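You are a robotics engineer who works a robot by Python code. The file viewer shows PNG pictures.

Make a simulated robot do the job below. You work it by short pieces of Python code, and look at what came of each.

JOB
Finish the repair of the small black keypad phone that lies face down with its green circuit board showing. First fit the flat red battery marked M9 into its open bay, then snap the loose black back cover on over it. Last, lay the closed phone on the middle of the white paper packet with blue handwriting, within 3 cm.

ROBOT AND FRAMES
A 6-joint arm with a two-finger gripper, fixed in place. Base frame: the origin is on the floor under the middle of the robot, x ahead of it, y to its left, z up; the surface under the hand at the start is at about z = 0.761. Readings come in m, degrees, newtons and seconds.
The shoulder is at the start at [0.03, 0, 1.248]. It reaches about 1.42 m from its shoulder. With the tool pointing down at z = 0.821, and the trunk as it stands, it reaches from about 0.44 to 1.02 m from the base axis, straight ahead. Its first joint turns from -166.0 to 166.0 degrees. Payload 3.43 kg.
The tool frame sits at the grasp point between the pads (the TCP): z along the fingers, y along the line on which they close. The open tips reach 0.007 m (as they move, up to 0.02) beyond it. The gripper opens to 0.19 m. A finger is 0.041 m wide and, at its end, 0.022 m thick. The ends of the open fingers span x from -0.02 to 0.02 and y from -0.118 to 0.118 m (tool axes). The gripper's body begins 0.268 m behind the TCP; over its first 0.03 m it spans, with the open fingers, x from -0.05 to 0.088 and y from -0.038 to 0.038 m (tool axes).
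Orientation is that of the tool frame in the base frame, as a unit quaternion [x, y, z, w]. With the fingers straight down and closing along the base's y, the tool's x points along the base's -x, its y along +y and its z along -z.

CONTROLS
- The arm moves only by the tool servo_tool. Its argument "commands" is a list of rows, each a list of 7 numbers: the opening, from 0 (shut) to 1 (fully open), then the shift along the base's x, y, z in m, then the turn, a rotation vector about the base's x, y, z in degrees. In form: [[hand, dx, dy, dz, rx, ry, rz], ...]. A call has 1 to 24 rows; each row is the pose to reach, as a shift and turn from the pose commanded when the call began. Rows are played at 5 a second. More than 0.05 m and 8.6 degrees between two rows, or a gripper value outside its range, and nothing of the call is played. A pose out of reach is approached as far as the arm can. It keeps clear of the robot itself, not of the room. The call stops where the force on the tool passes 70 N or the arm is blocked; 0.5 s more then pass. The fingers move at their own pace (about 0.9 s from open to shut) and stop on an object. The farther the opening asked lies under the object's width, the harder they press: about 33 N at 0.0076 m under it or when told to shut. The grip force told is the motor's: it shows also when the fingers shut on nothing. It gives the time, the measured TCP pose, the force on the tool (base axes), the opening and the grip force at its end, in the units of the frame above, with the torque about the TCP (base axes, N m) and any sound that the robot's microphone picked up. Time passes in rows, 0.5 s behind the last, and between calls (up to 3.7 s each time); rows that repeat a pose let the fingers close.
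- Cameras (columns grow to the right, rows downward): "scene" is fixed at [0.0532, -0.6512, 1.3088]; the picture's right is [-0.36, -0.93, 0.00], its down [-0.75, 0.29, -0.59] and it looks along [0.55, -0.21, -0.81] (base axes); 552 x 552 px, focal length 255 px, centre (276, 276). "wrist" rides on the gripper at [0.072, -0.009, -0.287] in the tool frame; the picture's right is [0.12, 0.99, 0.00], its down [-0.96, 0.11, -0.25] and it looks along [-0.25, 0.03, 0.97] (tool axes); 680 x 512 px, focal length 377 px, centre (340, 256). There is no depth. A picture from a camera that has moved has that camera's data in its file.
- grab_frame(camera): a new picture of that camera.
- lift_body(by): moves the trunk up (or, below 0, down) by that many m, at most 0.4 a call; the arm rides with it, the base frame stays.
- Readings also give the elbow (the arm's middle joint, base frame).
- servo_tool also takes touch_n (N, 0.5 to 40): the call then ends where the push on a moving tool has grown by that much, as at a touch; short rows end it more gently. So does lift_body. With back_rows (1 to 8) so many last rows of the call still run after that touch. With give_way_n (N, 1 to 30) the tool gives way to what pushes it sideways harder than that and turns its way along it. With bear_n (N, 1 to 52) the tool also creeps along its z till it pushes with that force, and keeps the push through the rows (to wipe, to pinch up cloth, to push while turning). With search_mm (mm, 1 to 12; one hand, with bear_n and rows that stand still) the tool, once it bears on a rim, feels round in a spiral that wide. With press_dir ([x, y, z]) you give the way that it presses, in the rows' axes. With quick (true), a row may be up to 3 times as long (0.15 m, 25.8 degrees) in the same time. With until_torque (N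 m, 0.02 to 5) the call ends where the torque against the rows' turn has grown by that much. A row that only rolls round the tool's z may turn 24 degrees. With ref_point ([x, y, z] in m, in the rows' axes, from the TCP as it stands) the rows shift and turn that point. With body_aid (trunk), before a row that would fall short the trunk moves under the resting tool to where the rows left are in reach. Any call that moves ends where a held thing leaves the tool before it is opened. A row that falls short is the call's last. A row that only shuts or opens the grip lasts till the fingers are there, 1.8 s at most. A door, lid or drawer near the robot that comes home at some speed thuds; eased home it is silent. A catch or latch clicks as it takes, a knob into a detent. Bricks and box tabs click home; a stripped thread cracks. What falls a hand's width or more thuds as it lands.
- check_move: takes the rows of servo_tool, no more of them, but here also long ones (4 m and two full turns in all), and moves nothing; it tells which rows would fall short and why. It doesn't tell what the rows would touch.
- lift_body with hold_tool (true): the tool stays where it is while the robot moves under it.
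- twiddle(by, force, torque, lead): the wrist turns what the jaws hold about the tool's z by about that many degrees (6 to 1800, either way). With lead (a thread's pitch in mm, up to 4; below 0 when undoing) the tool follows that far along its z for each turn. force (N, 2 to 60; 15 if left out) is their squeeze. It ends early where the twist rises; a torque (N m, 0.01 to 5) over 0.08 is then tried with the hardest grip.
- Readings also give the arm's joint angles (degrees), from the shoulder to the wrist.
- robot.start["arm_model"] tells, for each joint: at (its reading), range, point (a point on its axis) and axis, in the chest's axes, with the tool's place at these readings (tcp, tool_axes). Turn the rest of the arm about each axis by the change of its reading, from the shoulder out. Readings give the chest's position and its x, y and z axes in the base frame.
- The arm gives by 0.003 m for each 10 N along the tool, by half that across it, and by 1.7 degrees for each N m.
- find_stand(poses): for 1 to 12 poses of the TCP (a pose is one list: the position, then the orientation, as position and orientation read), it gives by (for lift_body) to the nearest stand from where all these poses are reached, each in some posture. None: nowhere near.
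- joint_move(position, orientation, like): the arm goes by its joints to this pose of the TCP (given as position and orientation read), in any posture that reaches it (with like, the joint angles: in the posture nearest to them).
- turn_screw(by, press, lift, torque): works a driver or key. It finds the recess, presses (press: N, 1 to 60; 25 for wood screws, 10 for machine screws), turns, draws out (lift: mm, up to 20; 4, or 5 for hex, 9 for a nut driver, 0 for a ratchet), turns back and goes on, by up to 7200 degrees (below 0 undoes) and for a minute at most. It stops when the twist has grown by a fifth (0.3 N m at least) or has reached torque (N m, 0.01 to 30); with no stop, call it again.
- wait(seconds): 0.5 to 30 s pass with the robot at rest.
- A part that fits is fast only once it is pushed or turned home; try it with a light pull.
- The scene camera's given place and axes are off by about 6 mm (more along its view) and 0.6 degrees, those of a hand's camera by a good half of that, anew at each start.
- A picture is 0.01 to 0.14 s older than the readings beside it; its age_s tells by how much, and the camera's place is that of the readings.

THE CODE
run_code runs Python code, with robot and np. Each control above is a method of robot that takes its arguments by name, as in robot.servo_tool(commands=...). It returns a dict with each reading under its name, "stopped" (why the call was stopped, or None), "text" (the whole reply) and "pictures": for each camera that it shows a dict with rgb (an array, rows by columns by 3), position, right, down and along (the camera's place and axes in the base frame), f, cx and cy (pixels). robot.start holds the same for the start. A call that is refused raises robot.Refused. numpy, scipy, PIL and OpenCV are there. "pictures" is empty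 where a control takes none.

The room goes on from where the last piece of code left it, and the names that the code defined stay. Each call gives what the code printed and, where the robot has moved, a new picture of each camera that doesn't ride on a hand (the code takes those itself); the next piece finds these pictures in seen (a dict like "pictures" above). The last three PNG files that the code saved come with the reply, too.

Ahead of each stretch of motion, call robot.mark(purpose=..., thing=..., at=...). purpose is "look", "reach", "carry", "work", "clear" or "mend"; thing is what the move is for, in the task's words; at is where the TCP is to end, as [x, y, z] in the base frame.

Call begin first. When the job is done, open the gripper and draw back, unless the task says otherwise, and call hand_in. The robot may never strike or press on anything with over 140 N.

Request:
begin()

```text
The code runs in /workdir/runs/start0.
time: 0.0
position: [0.2729, -0.6504, 0.9605]
orientation: [0.0, 1.0, 0.0, 0.0]
force: [0.5, 0.5, -0.5]
ft_torque: [0.01, 0.03, -0.04]
grip_width: 0.1898
grip_force: 0.0
joint angles: [69.5, 37.2, 0.0, 102.2, 0.0, 40.5, -69.5]
elbow: [0.161, -0.3575, 1.6759]
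trunk travel left (down, up): [-0.225, 0.215]
chest position: [0.0011, 0.0003, 1.2473]
chest axes: [[1.0, -0.0004, -0.0004], [0.0004, 1.0, 0.0001], [0.0004, -0.0001, 1.0]]
at 0 s; pictures: scene
```

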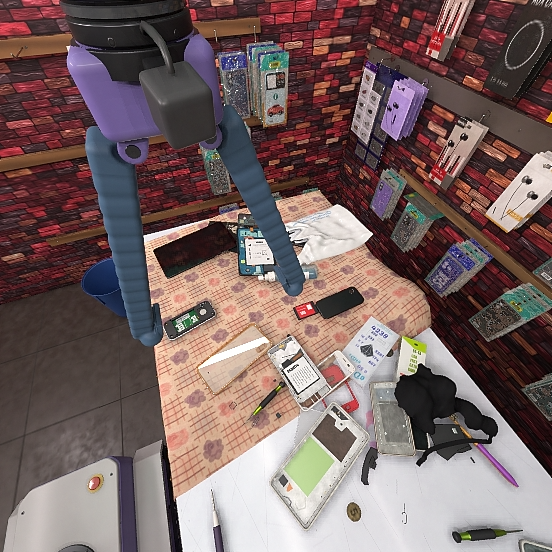

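```python
from PIL import Image
import cv2, pickle
print(robot.start.keys())
print(robot.start['arm_model'])
s=robot.grab_frame(camera='scene'); w=robot.grab_frame(camera='wrist')
print(s['text']); print(w['text'])
S0=s['pictures']['scene']; W0=w['pictures']['wrist']
for P in (S0,W0):
    print({k:v for k,v in P.items() if k!='rgb'})
def crop(P,x0,y0,x1,y1,sc,name):
    im=Image.fromarray(P['rgb'][y0:y1,x0:x1]).resize(((x1-x0)*sc,(y1-y0)*sc),Image.LANCZOS); im.save(name)
crop(S0,140,200,440,440,4,'s.png')
crop(W0,0,0,680,512,2,'w.png')
```

```text
dict_keys(['stopped', 'text', 'time', 'position', 'orientation', 'force', 'ft_torque', 'grip_width', 'grip_force', 'joint angles', 'elbow', 'trunk travel left (down, up)', 'chest position', 'chest axes', 'pictures', 'arm_model'])
{'at': [69.49, 37.24, 0.0, 102.22, 0.0, 40.54, -69.48], 'range': [[-164.0, 164.0], [-84.0, 118.0], [0.0, 0.0], [2.0, 147.0], [-164.0, 164.0], [-115.0, 115.0], [-172.0, 172.0]], 'point': [[0.0296, 0.0001, -0.1765], [0.0295, 0.0001, 0.0015], [0.0657, -0.0968, 0.1377], [0.1628, -0.3565, 0.4281], [0.2061, -0.4723, 0.3528], [0.2728, -0.6503, 0.1307], [0.2728, -0.6503, 0.0607]], 'axis': [[0.0004, -0.0001, -1.0], [0.9366, 0.3504, 0.0003], [0.0, 0.0, 0.0], [0.9366, 0.3504, 0.0003], [0.228, -0.6089, -0.7598], [0.9366, 0.3504, 0.0003], [0.0004, -0.0001, -1.0]], 'slides': [False, False, False, False, False, False, False], 'tcp': [0.273, -0.6503, -0.2843], 'tool_axes': [[-1.0, 0.0002, -0.0004], [0.0002, 1.0, -0.0001], [0.0004, -0.0001, -1.0]]}
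taken
taken
{'position': array([ 0.0532, -0.6512,  1.3088]), 'right': array([-0.3637, -0.9315,  0.    ]), 'down': array([-0.753 ,  0.294 , -0.5887]), 'along': array([ 0.5484, -0.2141, -0.8083]), 'f': 255.4, 'cx': 276.0, 'cy': 276.0, 'age_s': 0.068}
{'position': array([ 0.2008, -0.6588,  1.2482]), 'right': array([-1.189e-01,  9.930e-01, -3.000e-04]), 'down': array([0.9623, 0.1153, 0.2466]), 'along': array([ 0.2449,  0.0289, -0.9691]), 'f': 377.2, 'cx': 340.0, 'cy': 256.0, 'age_s': 0.067}
at 0 s; pictures: s.png, w.png
```

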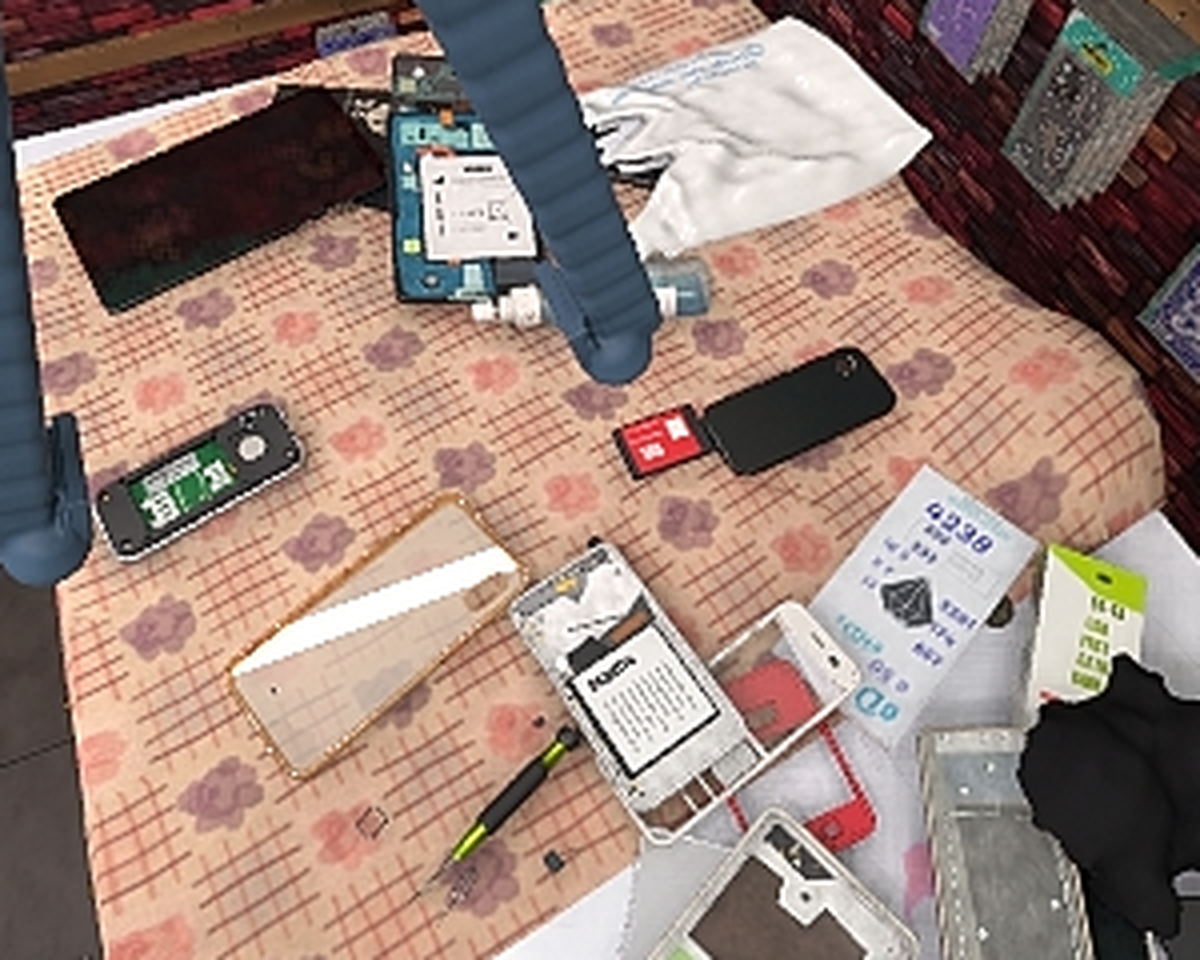

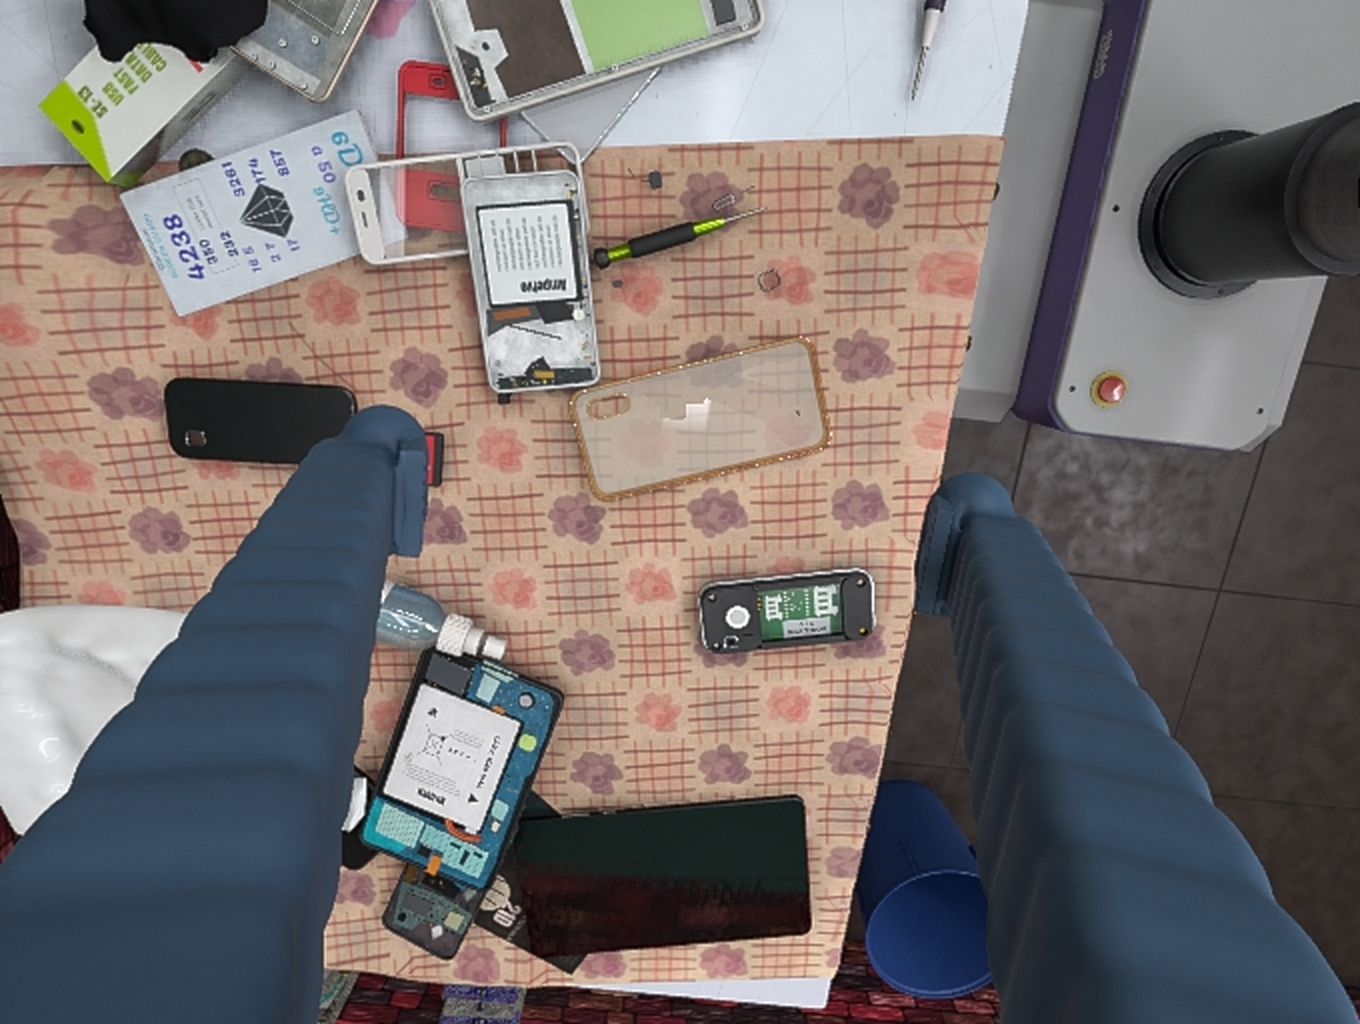

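```python
from scipy.spatial.transform import Rotation as Rot
def ray(P,u,v):
    d=np.array(P['along'])+np.array(P['right'])*(u-P['cx'])/P['f']+np.array(P['down'])*(v-P['cy'])/P['f']
    return np.array(P['position']),d/np.linalg.norm(d)
def bp(P,u,v,z=0.761):
    o,d=ray(P,u,v); return o+d*(z-o[2])/d[2]
def proj(P,X):
    d=np.array(X)-P['position']; zz=d@P['along']
    return np.array([P['cx']+P['f']*(d@P['right'])/zz,P['cy']+P['f']*(d@P['down'])/zz])
def tri(obs):
    A=np.zeros((3,3));b=np.zeros(3)
    for P,u,v in obs:
        o,d=ray(P,u,v);M=np.eye(3)-np.outer(d,d);A+=M;b+=M@o
    X=np.linalg.solve(A,b)
    return X,[np.round(proj(P,X)-[u,v],2) for P,u,v in obs]
crop(S0,270,190,390,280,10,'a.png')
crop(S0,270,270,430,390,8,'b.png')
crop(W0,335,270,455,340,10,'c.png')
np.set_printoptions(precision=4,suppress=True)
print('phone',bp(W0,394,305),bp(S0,190,320))
print('batt',bp(S0,305,310))
print('cover',bp(W0,130,211),bp(S0,340,302))
print('card',bp(W0,128,106),bp(S0,372,351))
print('bag',bp(S0,330,234))
```

```text
phone [ 0.3843 -0.5621  0.761 ] [ 0.3791 -0.5607  0.761 ]
batt [ 0.3046 -0.8246  0.761 ]
cover [ 0.2966 -0.9212  0.761 ] [ 0.2933 -0.9147  0.761 ]
card [ 0.1684 -0.9214  0.761 ] [ 0.1596 -0.918   0.761 ]
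bag [ 0.5116 -1.0049  0.761 ]
at 0 s; pictures: a.png, b.png, c.png
```

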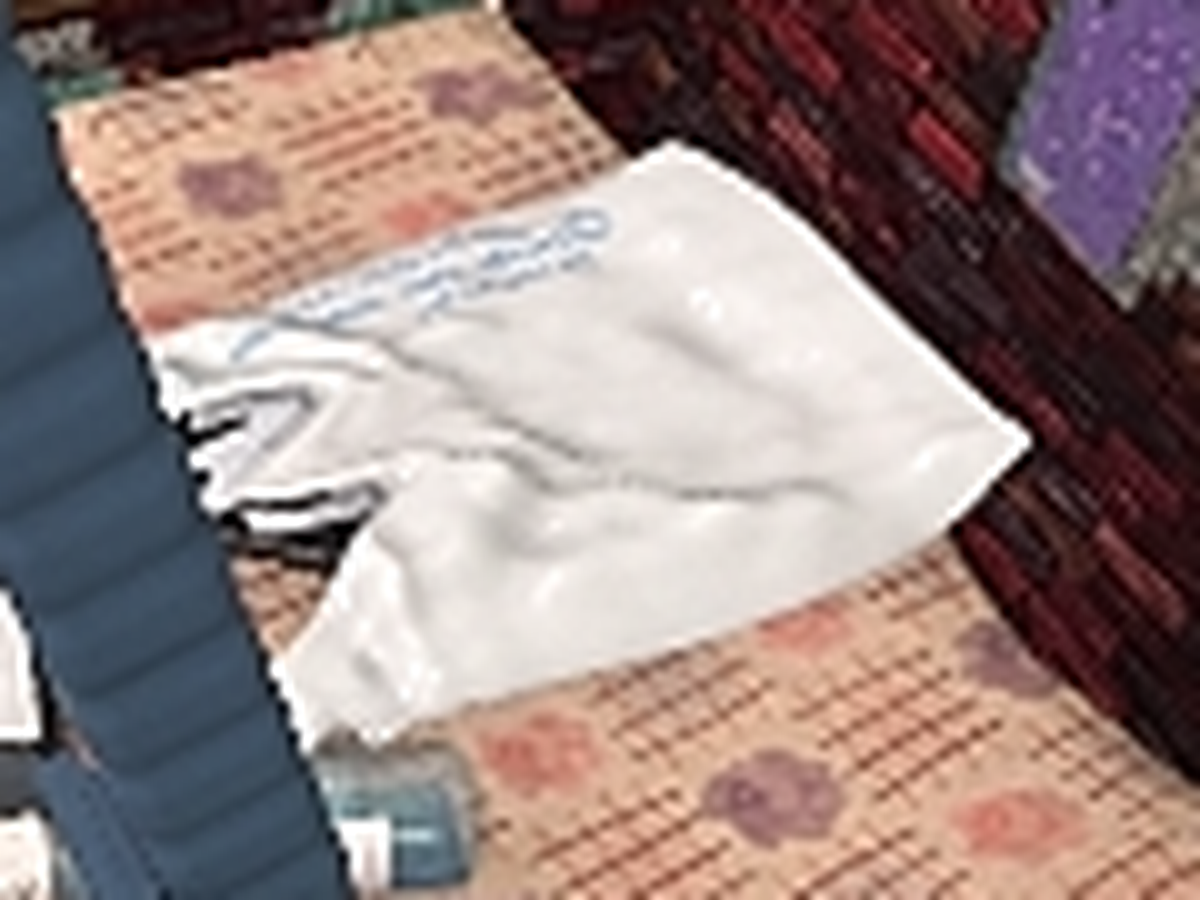

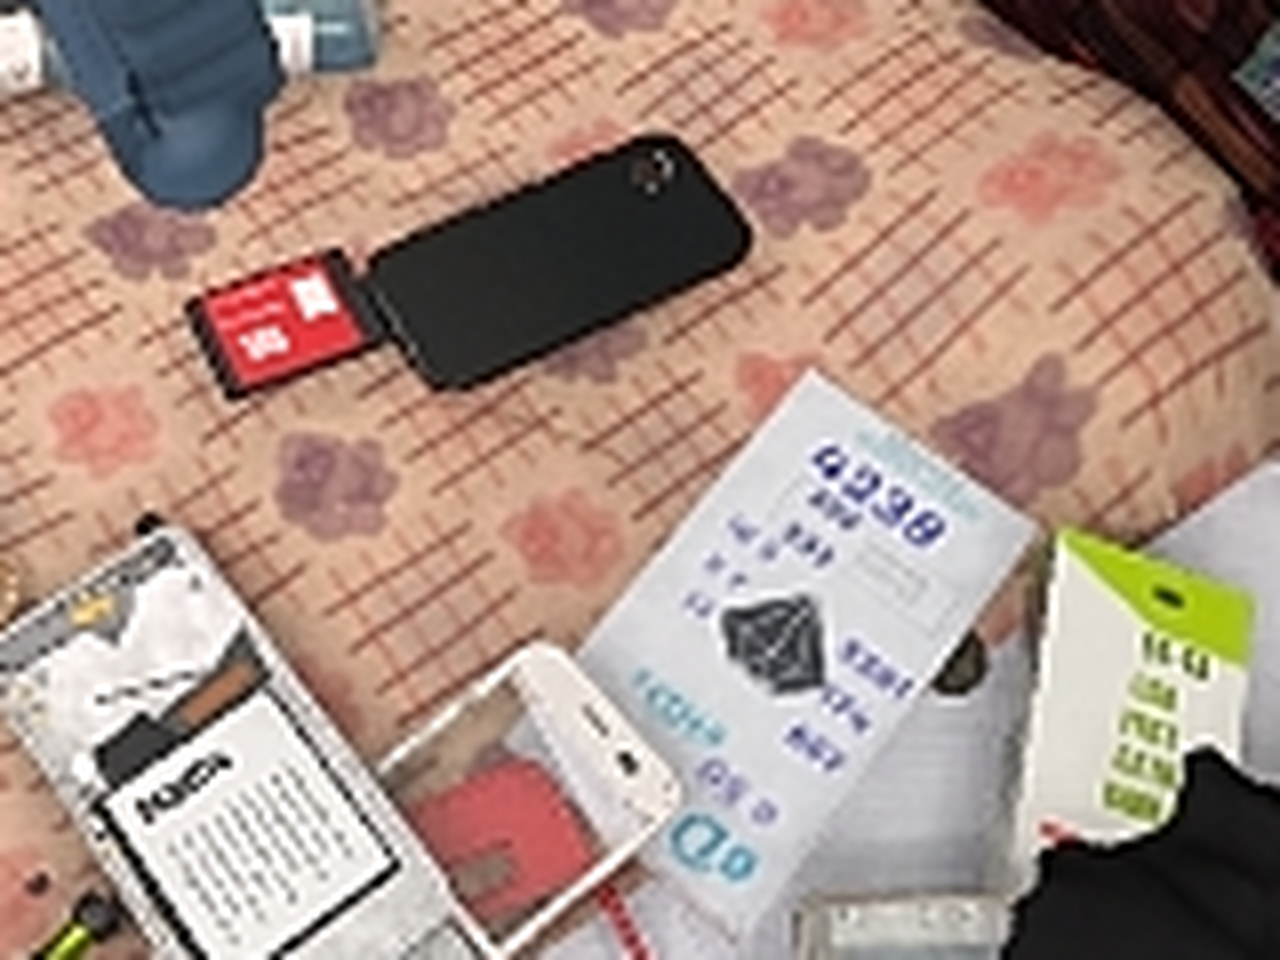

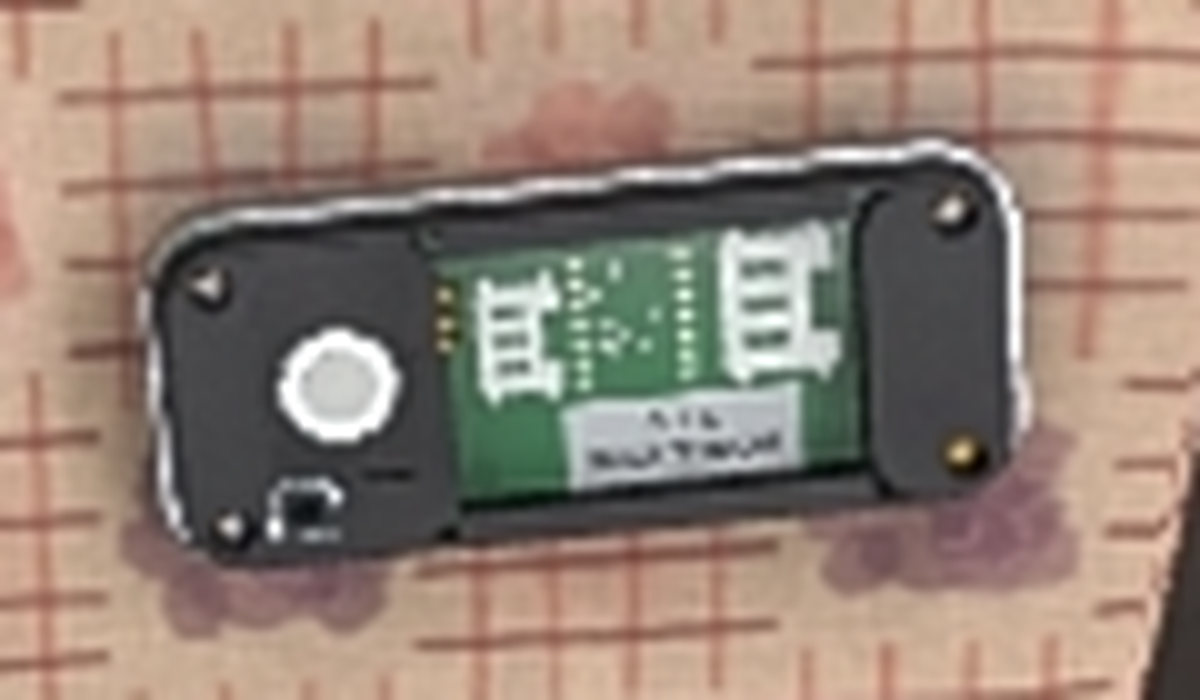

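```python
crop(S0,115,270,185,360,10,'a.png')
crop(W0,150,190,250,290,10,'b.png')
crop(W0,50,45,210,170,8,'c.png')
```

```text
at 0 s; pictures: a.png, b.png, c.png
```

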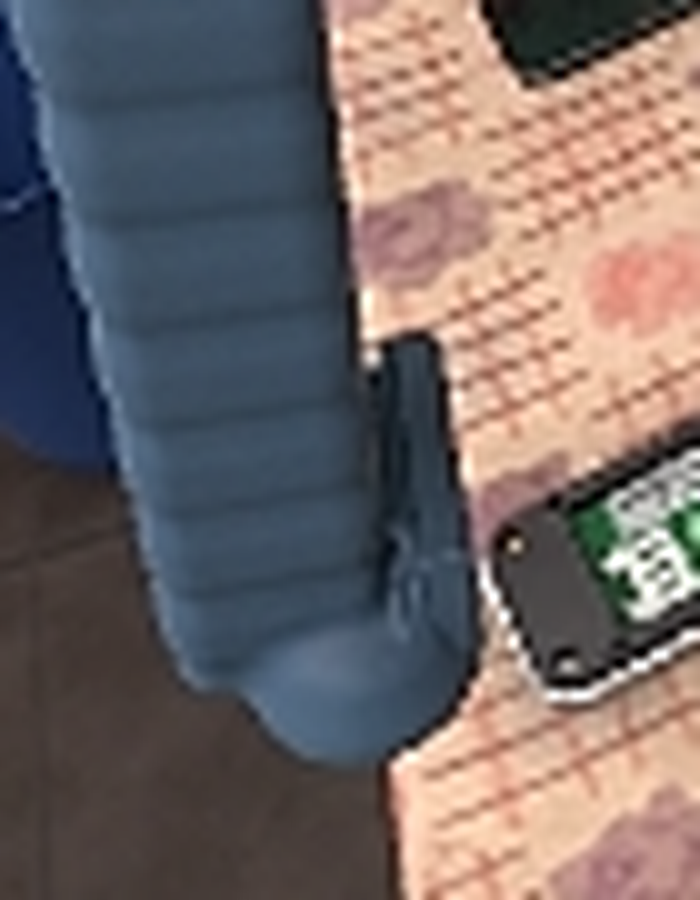

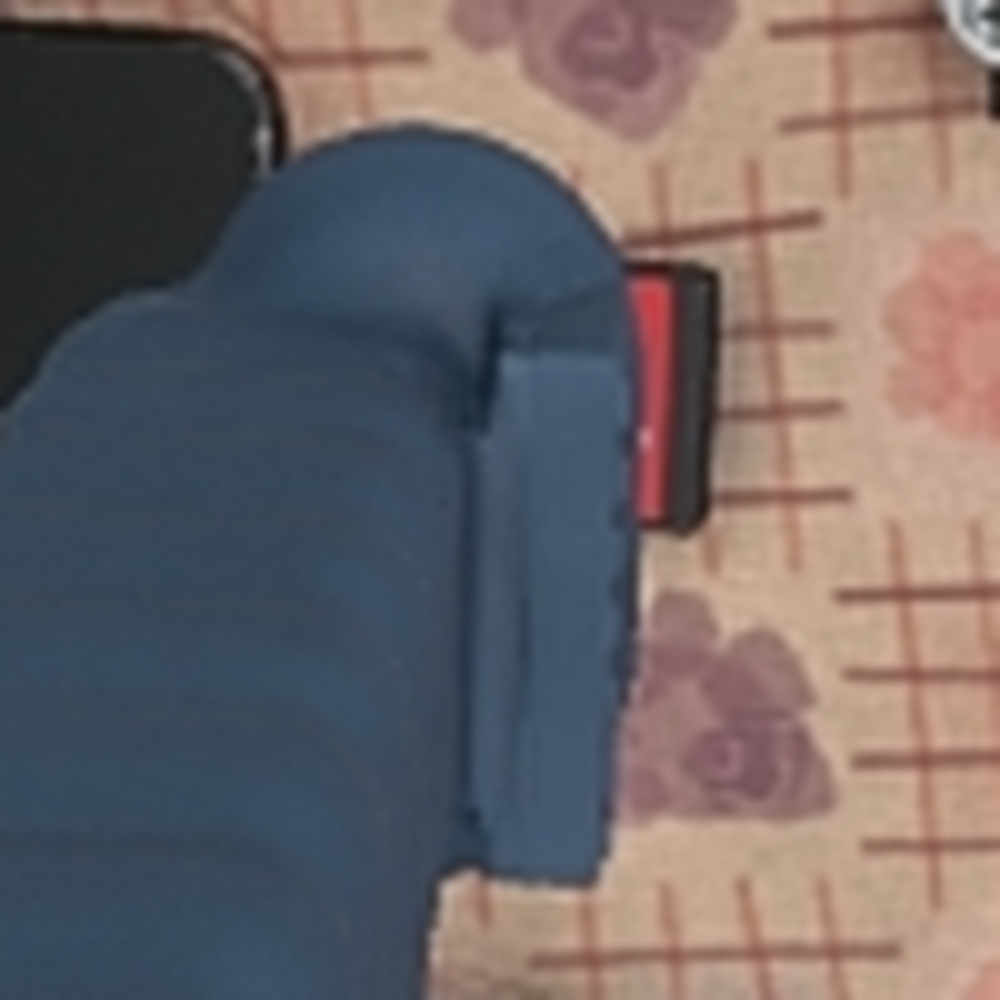

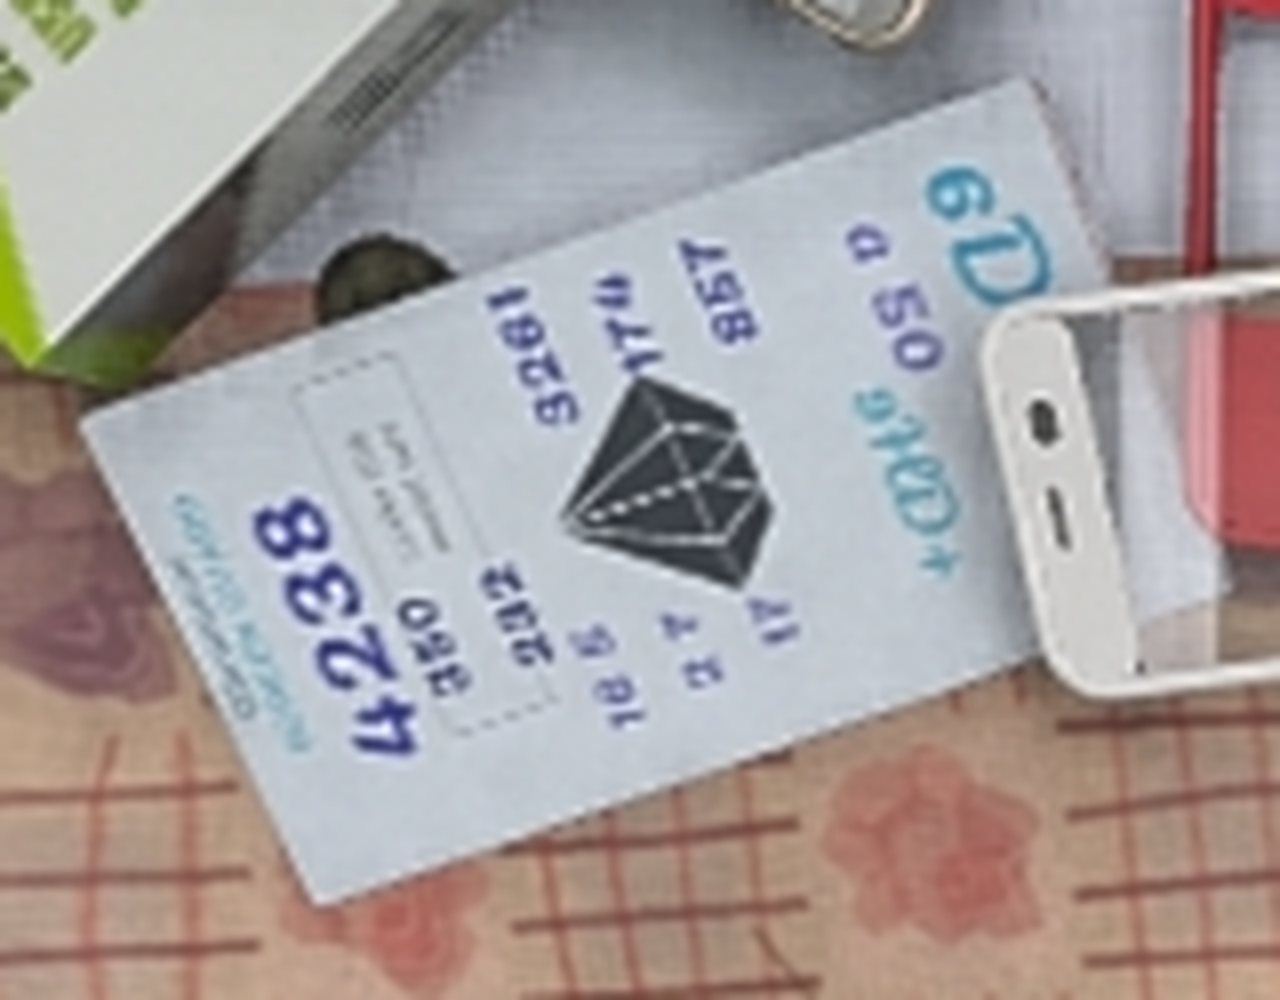

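```python
for u,v in [(187,305),(335,250),(385,340),(232,398)]:
    print('batt',bp(S0,270+u/8,270+v/8,0.766))
for u,v in [(718,270),(700,532)]:
    print('batt W',bp(W0,150+u/10,190+v/10,0.766))
for u,v in [(207,283),(230,527),(952,208),(961,450)]:
    print('screw W',bp(W0,335+u/10,270+v/10,0.773))
for u,v in [(80,420),(1020,75),(320,905)]:
    print('packet W',bp(W0,50+u/8,45+v/8,0.763))
for u,v in [(812,368),(1038,525),(738,950)]:
    print('packet S',bp(S0,270+u/8,270+v/8,0.763))
print(tri([(W0,50+80/8,45+420/8),(S0,270+1038/8,270+525/8)]))
print(tri([(W0,50+320/8,45+905/8),(S0,270+812/8,270+368/8)]))
print(tri([(W0,335+337/10,270+383/10),(S0,140+252/4,200+447/4)]))
for u,v in [(430,320),(372,232),(325,192),(500,410)]:
    print('table edge',bp(S0,u,v))
def Rtool(yaw):  # fingers down, yaw about base z from the start orientation
    return Rot.from_euler('z',yaw,degrees=True)*Rot.from_quat([0,1,0,0])
poses=[[0.305,-0.825,0.78]+list(Rtool(-90).as_quat()),[0.384,-0.562,0.78]+list(Rtool(-100).as_quat()),[0.296,-0.92,0.78]+list(Rtool(-90).as_quat()),[0.165,-0.92,0.78]+list(Rtool(-105).as_quat())]
print(robot.find_stand(poses=poses)['text'])
print(robot.check_move(commands=[[0.4,0.032,-0.17,-0.1,0,0,-90],[0.4,0.032,-0.17,-0.18,0,0,-90],[0.4,0.11,0.09,-0.18,0,0,-100],[0.4,0.023,-0.27,-0.18,0,0,-90],[0.4,-0.11,-0.27,-0.18,0,0,-105]])['text'])
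crop(S0,0,0,552,552,2,'a.png')
```

```text
batt [ 0.3171 -0.7991  0.766 ]
batt [ 0.3181 -0.8491  0.766 ]
batt [ 0.2848 -0.8493  0.766 ]
batt [ 0.2841 -0.799   0.766 ]
batt W [ 0.2894 -0.8014  0.766 ]
batt W [ 0.3242 -0.8023  0.766 ]
screw W [ 0.3764 -0.6168  0.773 ]
screw W [ 0.411  -0.6092  0.773 ]
screw W [ 0.3541 -0.5197  0.773 ]
screw W [ 0.3881 -0.5124  0.773 ]
packet W [ 0.1686 -1.0011  0.763 ]
packet W [ 0.1046 -0.8618  0.763 ]
packet W [ 0.2356 -0.9684  0.763 ]
packet S [ 0.2317 -0.9642  0.763 ]
packet S [ 0.1665 -0.9956  0.763 ]
packet S [ 0.1008 -0.855   0.763 ]
(array([ 0.168 , -1.0003,  0.7601]), [array([ 2.33, -0.09]), array([ 0.8 , -0.74])])
(array([ 0.2357, -0.9723,  0.7531]), [array([ 1.88, -0.19]), array([ 0.66, -0.62])])
(array([ 0.4006, -0.5928,  0.7428]), [array([0.56, 0.19]), array([ 0.36, -0.06])])
table edge [ 0.1733 -1.0878  0.761 ]
table edge [ 0.4728 -1.1277  0.761 ]
table edge [ 0.7005 -1.0874  0.761 ]
table edge [-0.028  -1.0811  0.761 ]
by: None
every row is in reach
at 0 s; pictures: scene, a.png
```

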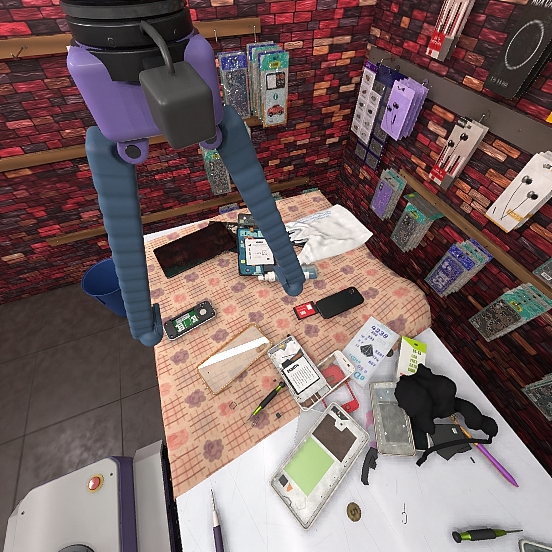

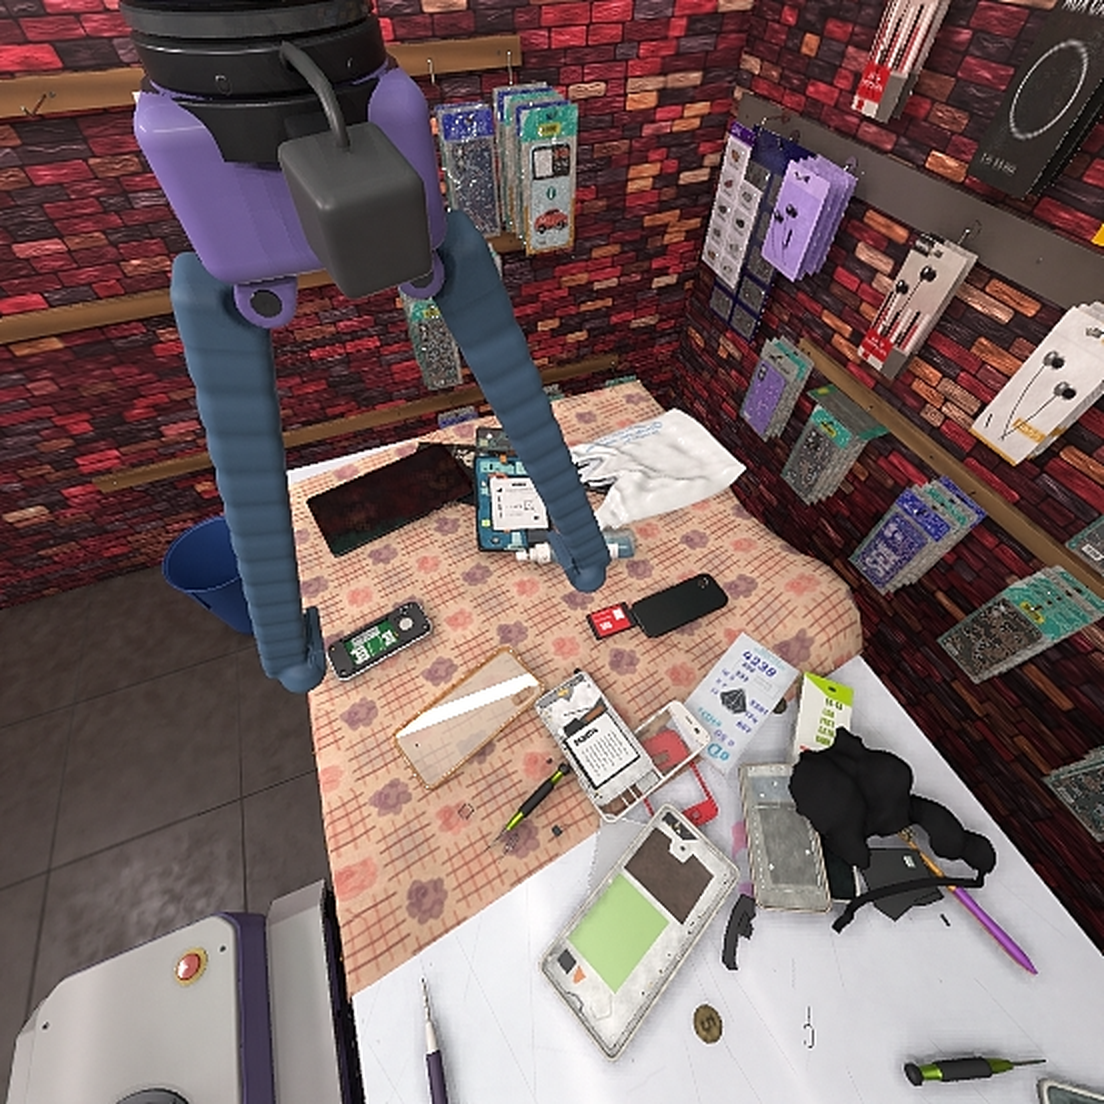

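```python
for p in poses: print(robot.find_stand(poses=[[float(x) for x in p]])['text'])
LOG=[]
cur=dict(robot.start)
HAND=1.0
def show(r):
    print({k:(np.round(r[k],4).tolist() if k in r and r[k] is not None and not isinstance(r[k],str) else r.get(k)) for k in ('time','position','force','ft_torque','grip_width','grip_force','stopped')}, 'rot',np.round((Rot.from_quat(r['orientation'])*Rot.from_quat([0,1,0,0]).inv()).as_euler('xyz',degrees=True),2))
    extra=[l for l in r['text'].split('\n') if not l.startswith(('time','position','orientation','force:','ft_torque','grip_','elbow','chest','trunk'))]
    print('   ',extra)
def servo(rows,**kw):
    global cur,HAND
    rows=[[float(x) for x in r] for r in rows]
    r=robot.servo_tool(commands=rows,**kw); cur=r; HAND=rows[-1][0]; LOG.append(r); show(r); return r
def rows_to(pos,R=None,hand=None,n=None,vmax=0.035,wmax=7.5,ease=True):
    p0=np.array(cur['position']);R0=Rot.from_quat(cur['orientation'])
    d=np.array(pos)-p0
    rv=np.zeros(3) if R is None else (R*R0.inv()).as_rotvec(degrees=True)
    if hand is None: hand=HAND
    k=1.3 if ease else 1.0
    if n is None: n=int(max(1,np.ceil(k*np.linalg.norm(d)/vmax),np.ceil(k*np.linalg.norm(rv)/wmax)))
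    out=[]
    for i in range(1,n+1):
        t=i/n; s=0.5*t+0.5*(3*t*t-2*t**3) if ease else t
        out.append([HAND+(hand-HAND)*t,*(d*s),*(rv*s)])
    return out
def go(pos,R=None,hand=None,n=None,vmax=0.035,wmax=7.5,ease=True,**kw):
    return servo(rows_to(pos,R,hand,n,vmax,wmax,ease),**kw)
PICS={}
def snap(name,cam='wrist'):
    P=robot.grab_frame(camera=cam)['pictures'][cam]; P=dict(P); P['tcp']=np.array(cur['position']);P['quat']=np.array(cur['orientation']);P['gw']=cur['grip_width'];P['cam']=cam
    PICS[name]=P; return P
for nm,P,c in (('W0',W0,'wrist'),('S0',S0,'scene')):
    P['tcp']=np.array(robot.start['position']);P['quat']=np.array(robot.start['orientation']);P['gw']=0.1898;P['cam']=c;PICS[nm]=P
robot.mark(purpose='reach',thing='flat red battery marked M9',at=[0.304,-0.826,0.78])
go([0.288,-0.735,0.905],Rtool(-45),hand=0.6,wmax=8.4)
W1=snap('W1')
go([0.304,-0.826,0.83],Rtool(-89),hand=0.32,wmax=8.4)
W2=snap('W2'); S2=snap('S2','scene')
crop(W1,0,0,680,512,2,'a.png');crop(W2,0,0,680,512,2,'b.png');crop(S2,240,220,380,340,8,'c.png')
```

```text
by: 0.0
by: 0.0
by: None
by: 0.0
{'time': 2.5, 'position': [0.2872, -0.7353, 0.905], 'force': [-0.5, 0.2, -0.1], 'ft_torque': [-0.02, 0.01, -0.02], 'grip_width': 0.1138, 'grip_force': 0.1, 'stopped': None} rot [ -0.15   0.06 -45.03]
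    ['joint angles: [70.6, 47.3, 0.0, 88.9, -0.3, 43.9, -25.4]', "joints allow a turn about the tool's z of: [190.0, -140.0]"]
{'time': 4.6, 'position': [0.3056, -0.8254, 0.831], 'force': [-0.4, -0.1, -0.1], 'ft_torque': [0.04, 0.04, -0.01], 'grip_width': 0.0611, 'grip_force': 0.0, 'stopped': None} rot [  0.08   0.08 -89.03]
    ['joint angles: [71.7, 59.9, 0.0, 70.9, 0.2, 49.2, 17.3]', "joints allow a turn about the tool's z of: [150.0, -190.0]"]
at 5 s; pictures: scene, a.png, b.png, c.png
```

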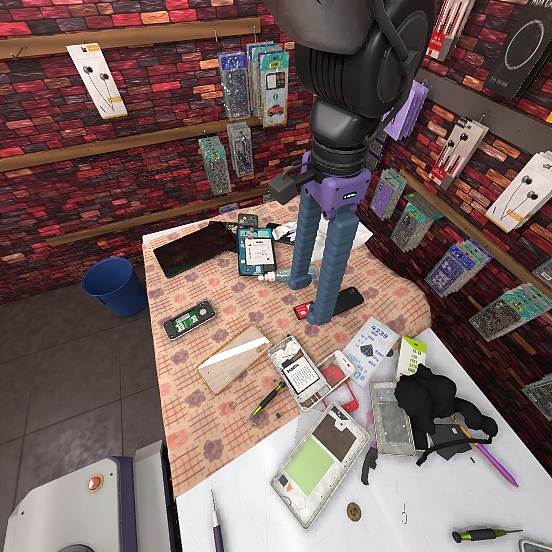

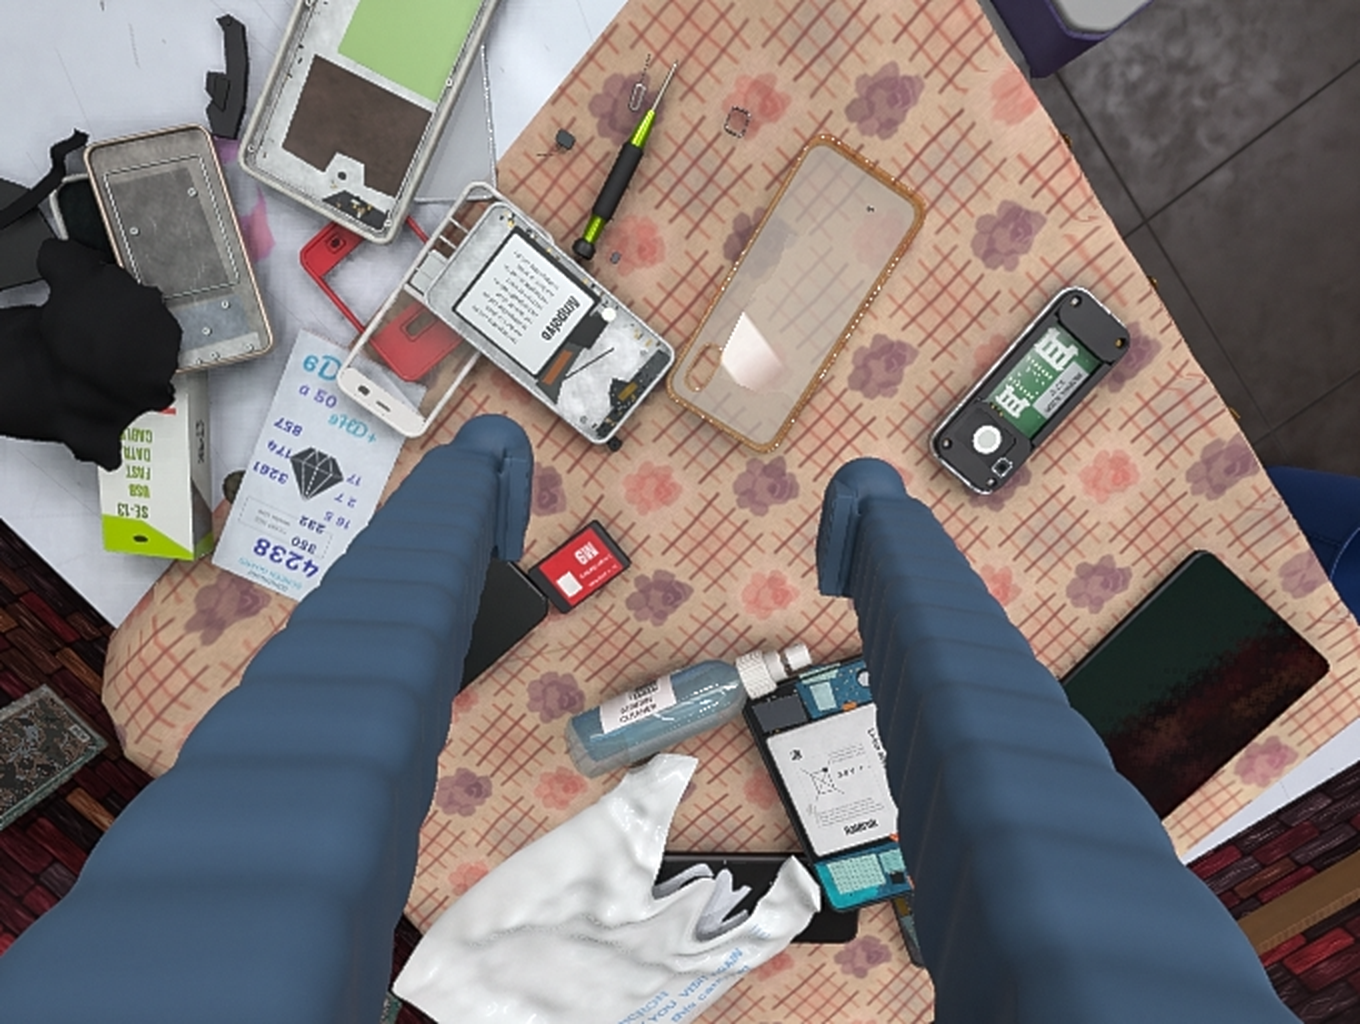

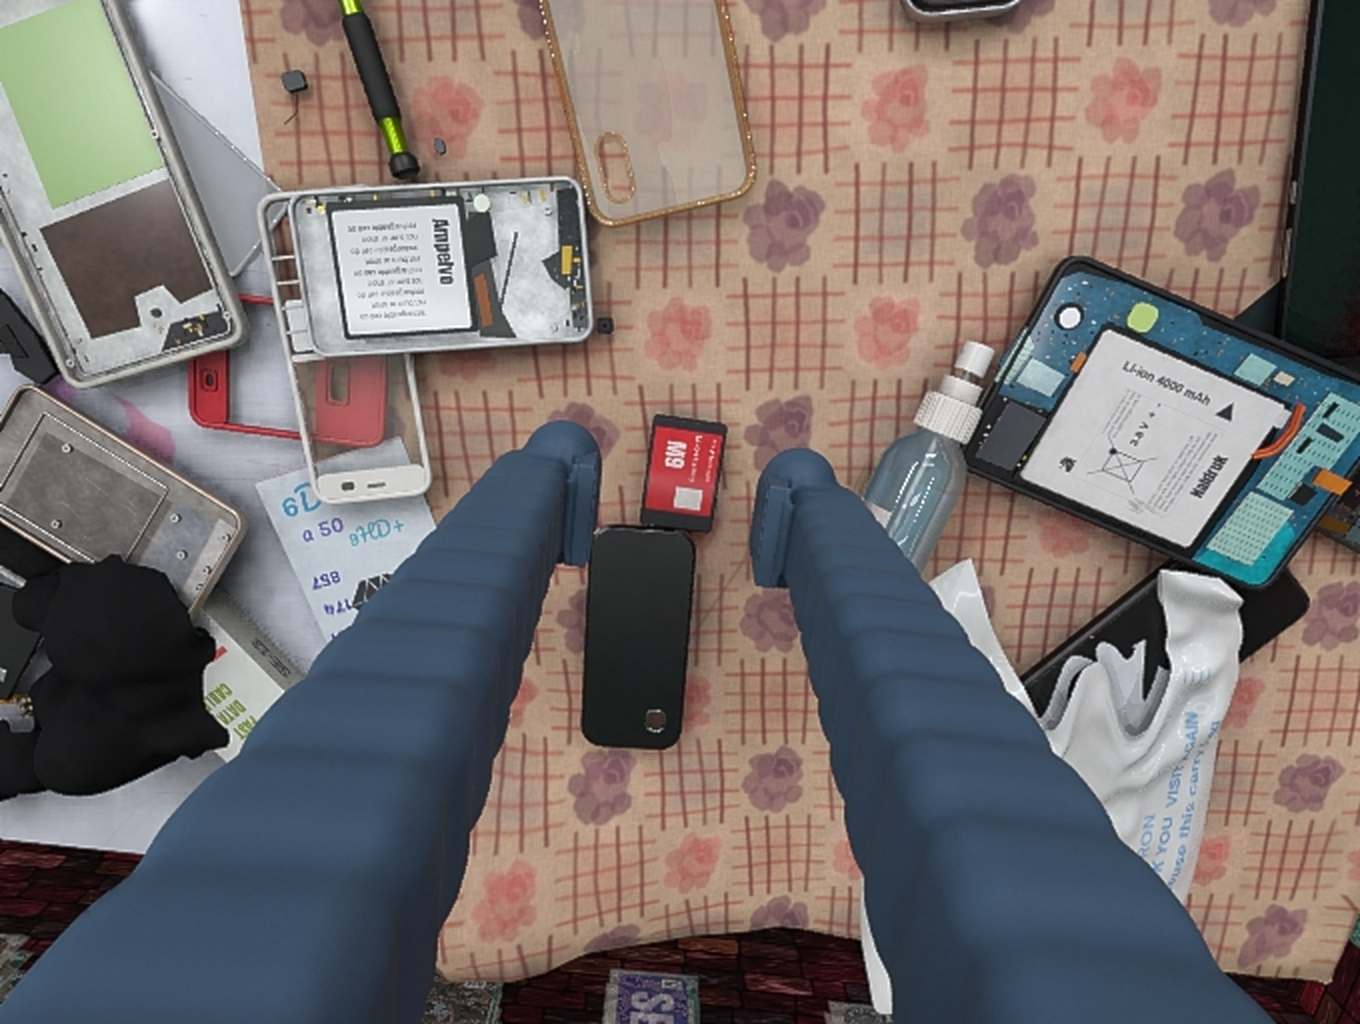

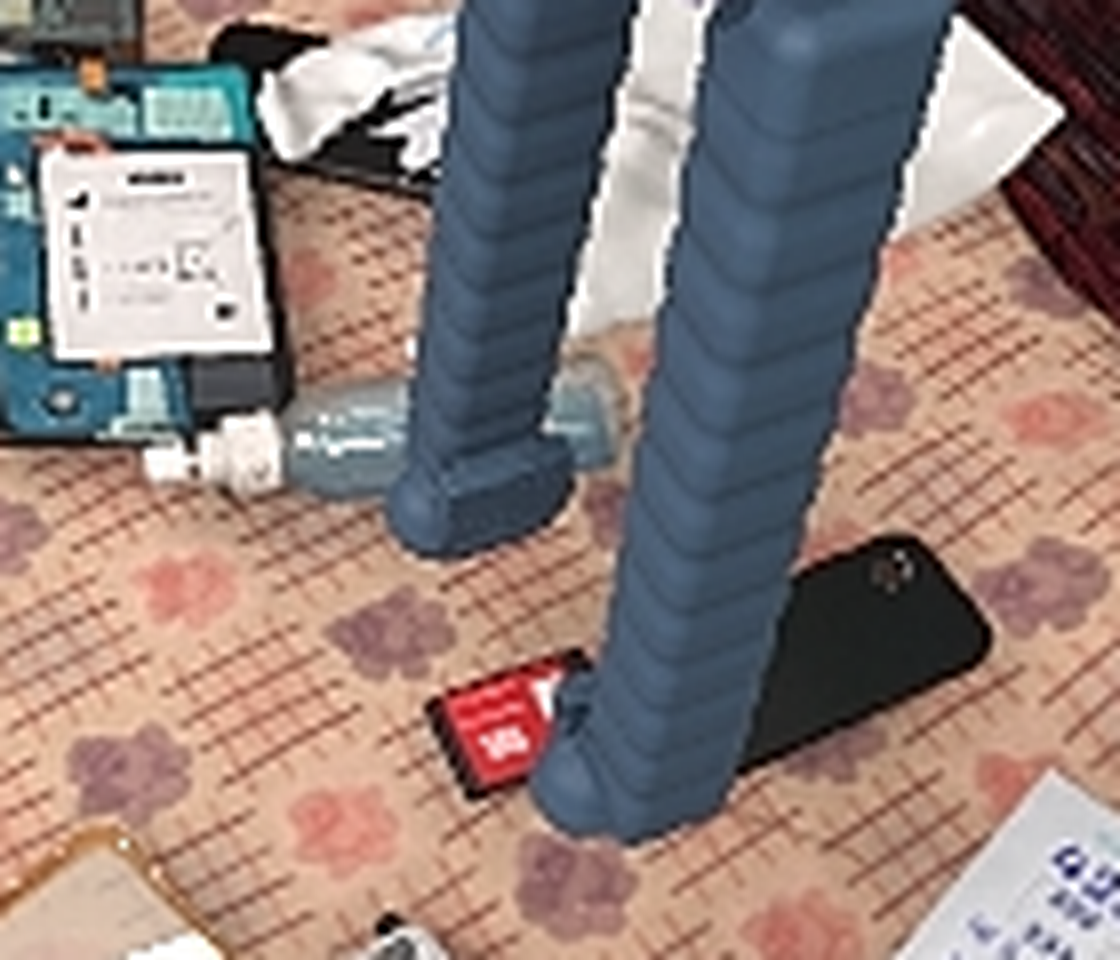

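```python
from scipy.optimize import least_squares
def camR(P): 
    M=np.column_stack([P['right'],P['down'],P['along']]); return Rot.from_matrix(M).as_matrix()
for n in ('W0','W1','W2'):
    P=PICS[n];Rt=Rot.from_quat(P['quat']).as_matrix()
    print(n,Rt.T@(P['position']-P['tcp']),Rot.from_matrix(Rt.T@camR(P)).as_rotvec(degrees=True),P['age_s'])
CAL={'wrist':np.zeros(6),'scene':np.zeros(6)}; DP={}
def cal(name,CAL_=None,DP_=None):
    P=PICS[name] if isinstance(name,str) else name
    c=(CAL_ or CAL)[P['cam']]; R=camR(P)
    pos=P['position']+R@c[:3]; R2=R@Rot.from_rotvec(c[3:]).as_matrix()
    dp=(DP if DP_ is None else DP_).get(name) if isinstance(name,str) else None
    if dp is not None:
        Rd=Rot.from_rotvec(dp[3:]).as_matrix()
        pos=P['tcp']+dp[:3]+Rd@(pos-P['tcp']); R2=Rd@R2
    Q=dict(P);Q['position']=pos;Q['right'],Q['down'],Q['along']=R2.T
    return Q
def projN(P,X):
    d=np.asarray(X)-P['position']; zz=d@P['along']
    return np.stack([P['cx']+P['f']*(d@P['right'])/zz,P['cy']+P['f']*(d@P['down'])/zz],-1)
def bpN(P,uv,z):
    uv=np.asarray(uv,float)
    d=P['along']+np.outer((uv[:,0]-P['cx'])/P['f'],P['right'])+np.outer((uv[:,1]-P['cy'])/P['f'],P['down'])
    return P['position']+d*((z-P['position'][2])/d[:,2])[:,None]
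def ortho(P,x0,x1,y0,y1,z,res,interp=cv2.INTER_CUBIC):
    # columns = +x, rows = -y
    xs=np.arange(x0,x1,res)+res/2; ys=np.arange(y1,y0,-res)-res/2
    X,Y=np.meshgrid(xs,ys); uv=projN(P,np.stack([X,Y,np.full_like(X,z)],-1))-0.5
    return cv2.remap(P['rgb'],uv[...,0].astype(np.float32),uv[...,1].astype(np.float32),interp)
def clothmask(im):
    f=cv2.GaussianBlur(im,(0,0),1).astype(int); r,g,b=f[...,0],f[...,1],f[...,2]
    return (r>95)&(r-g>12)&(g>70)&(r-b>-5)&(r-g<110)
def match(na,nb,z=0.761,box=(0.13,0.66,-1.08,-0.48),res=0.0007,h=20,sr=14,step=20,thr=0.8):
    A=cal(na);B=cal(nb); x0,x1,y0,y1=box
    a=ortho(A,*box,z,res);b=ortho(B,*box,z,res)
    ma=clothmask(a);mb=clothmask(b)
    hp=lambda im:(lambda g:cv2.GaussianBlur(g,(0,0),1.2)-cv2.GaussianBlur(g,(0,0),8))(im[...,1].astype(np.float32))
    ga,gb=hp(a),hp(b); out=[]
    for i in range(h+sr,a.shape[0]-h-sr,step):
        for j in range(h+sr,a.shape[1]-h-sr,step):
            if ma[i-h-4:i+h+4,j-h-4:j+h+4].mean()<0.995: continue
            c=cv2.matchTemplate(gb[i-h-sr:i+h+sr,j-h-sr:j+h+sr],ga[i-h:i+h,j-h:j+h],cv2.TM_CCOEFF_NORMED)
            k,l=np.unravel_index(c.argmax(),c.shape)
            if c[k,l]<thr or k in(0,2*sr) or l in (0,2*sr): continue
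            if mb[i+k-sr-h:i+k-sr+h,j+l-sr-h:j+l-sr+h].mean()<0.995: continue
            g=np.array([(c[k,l+1]-c[k,l-1])/2,(c[k+1,l]-c[k-1,l])/2])
            H=np.array([[c[k,l+1]-2*c[k,l]+c[k,l-1],(c[k+1,l+1]-c[k+1,l-1]-c[k-1,l+1]+c[k-1,l-1])/4],[0,c[k+1,l]-2*c[k,l]+c[k-1,l]]]);H[1,0]=H[0,1]
            if np.linalg.eigvalsh(H).max()>-0.01: continue
            dd=-np.linalg.solve(H,g)
            Xa=np.array([x0+j*res,y1-i*res,z]); Xb=Xa+np.array([(l-sr+dd[0])*res,-(k-sr+dd[1])*res,0])
            out.append([*projN(A,Xa),*projN(B,Xb)])
    return np.array(out).reshape(-1,4)
M={}
for pr in [('W0','W1'),('W0','W2'),('W1','W2'),('S0','W0'),('S2','W1'),('S2','W2')]:
    M[pr]=match(*pr,thr=0.75); m=M[pr]
    d=bpN(cal(pr[1]),m[:,2:],0.761)-bpN(cal(pr[0]),m[:,:2],0.761)
    print(pr,len(m),np.median(d,0)*1000,d.std(0)*1000)
```

```text
W0 [ 0.0721 -0.0084 -0.2877] [-11.6567 -10.3746  82.707 ] 0.067
W1 [ 0.0712 -0.0075 -0.2883] [-11.617  -10.434   82.7349] 0.077
W2 [ 0.0703 -0.0099 -0.2861] [-11.739  -10.4477  82.7967] 0.082
('W0', 'W1') 266 [-0.5648  1.4773  0.    ] [0.484  0.7363 0.    ]
('W0', 'W2') 217 [-2.1     2.1241  0.    ] [1.2635 0.9826 0.    ]
('W1', 'W2') 84 [-1.1728  0.5594  0.    ] [0.3892 0.5058 0.    ]
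('S0', 'W0') 413 [ 6.2332 -2.78    0.    ] [2.0333 2.0318 0.    ]
('S2', 'W1') 241 [ 5.8896 -0.8047  0.    ] [0.7243 0.9949 0.    ]
('S2', 'W2') 184 [ 4.4828 -1.154   0.    ] [1.9538 1.0923 0.    ]
at 5 s; pictures: none, as the robot has not moved
```

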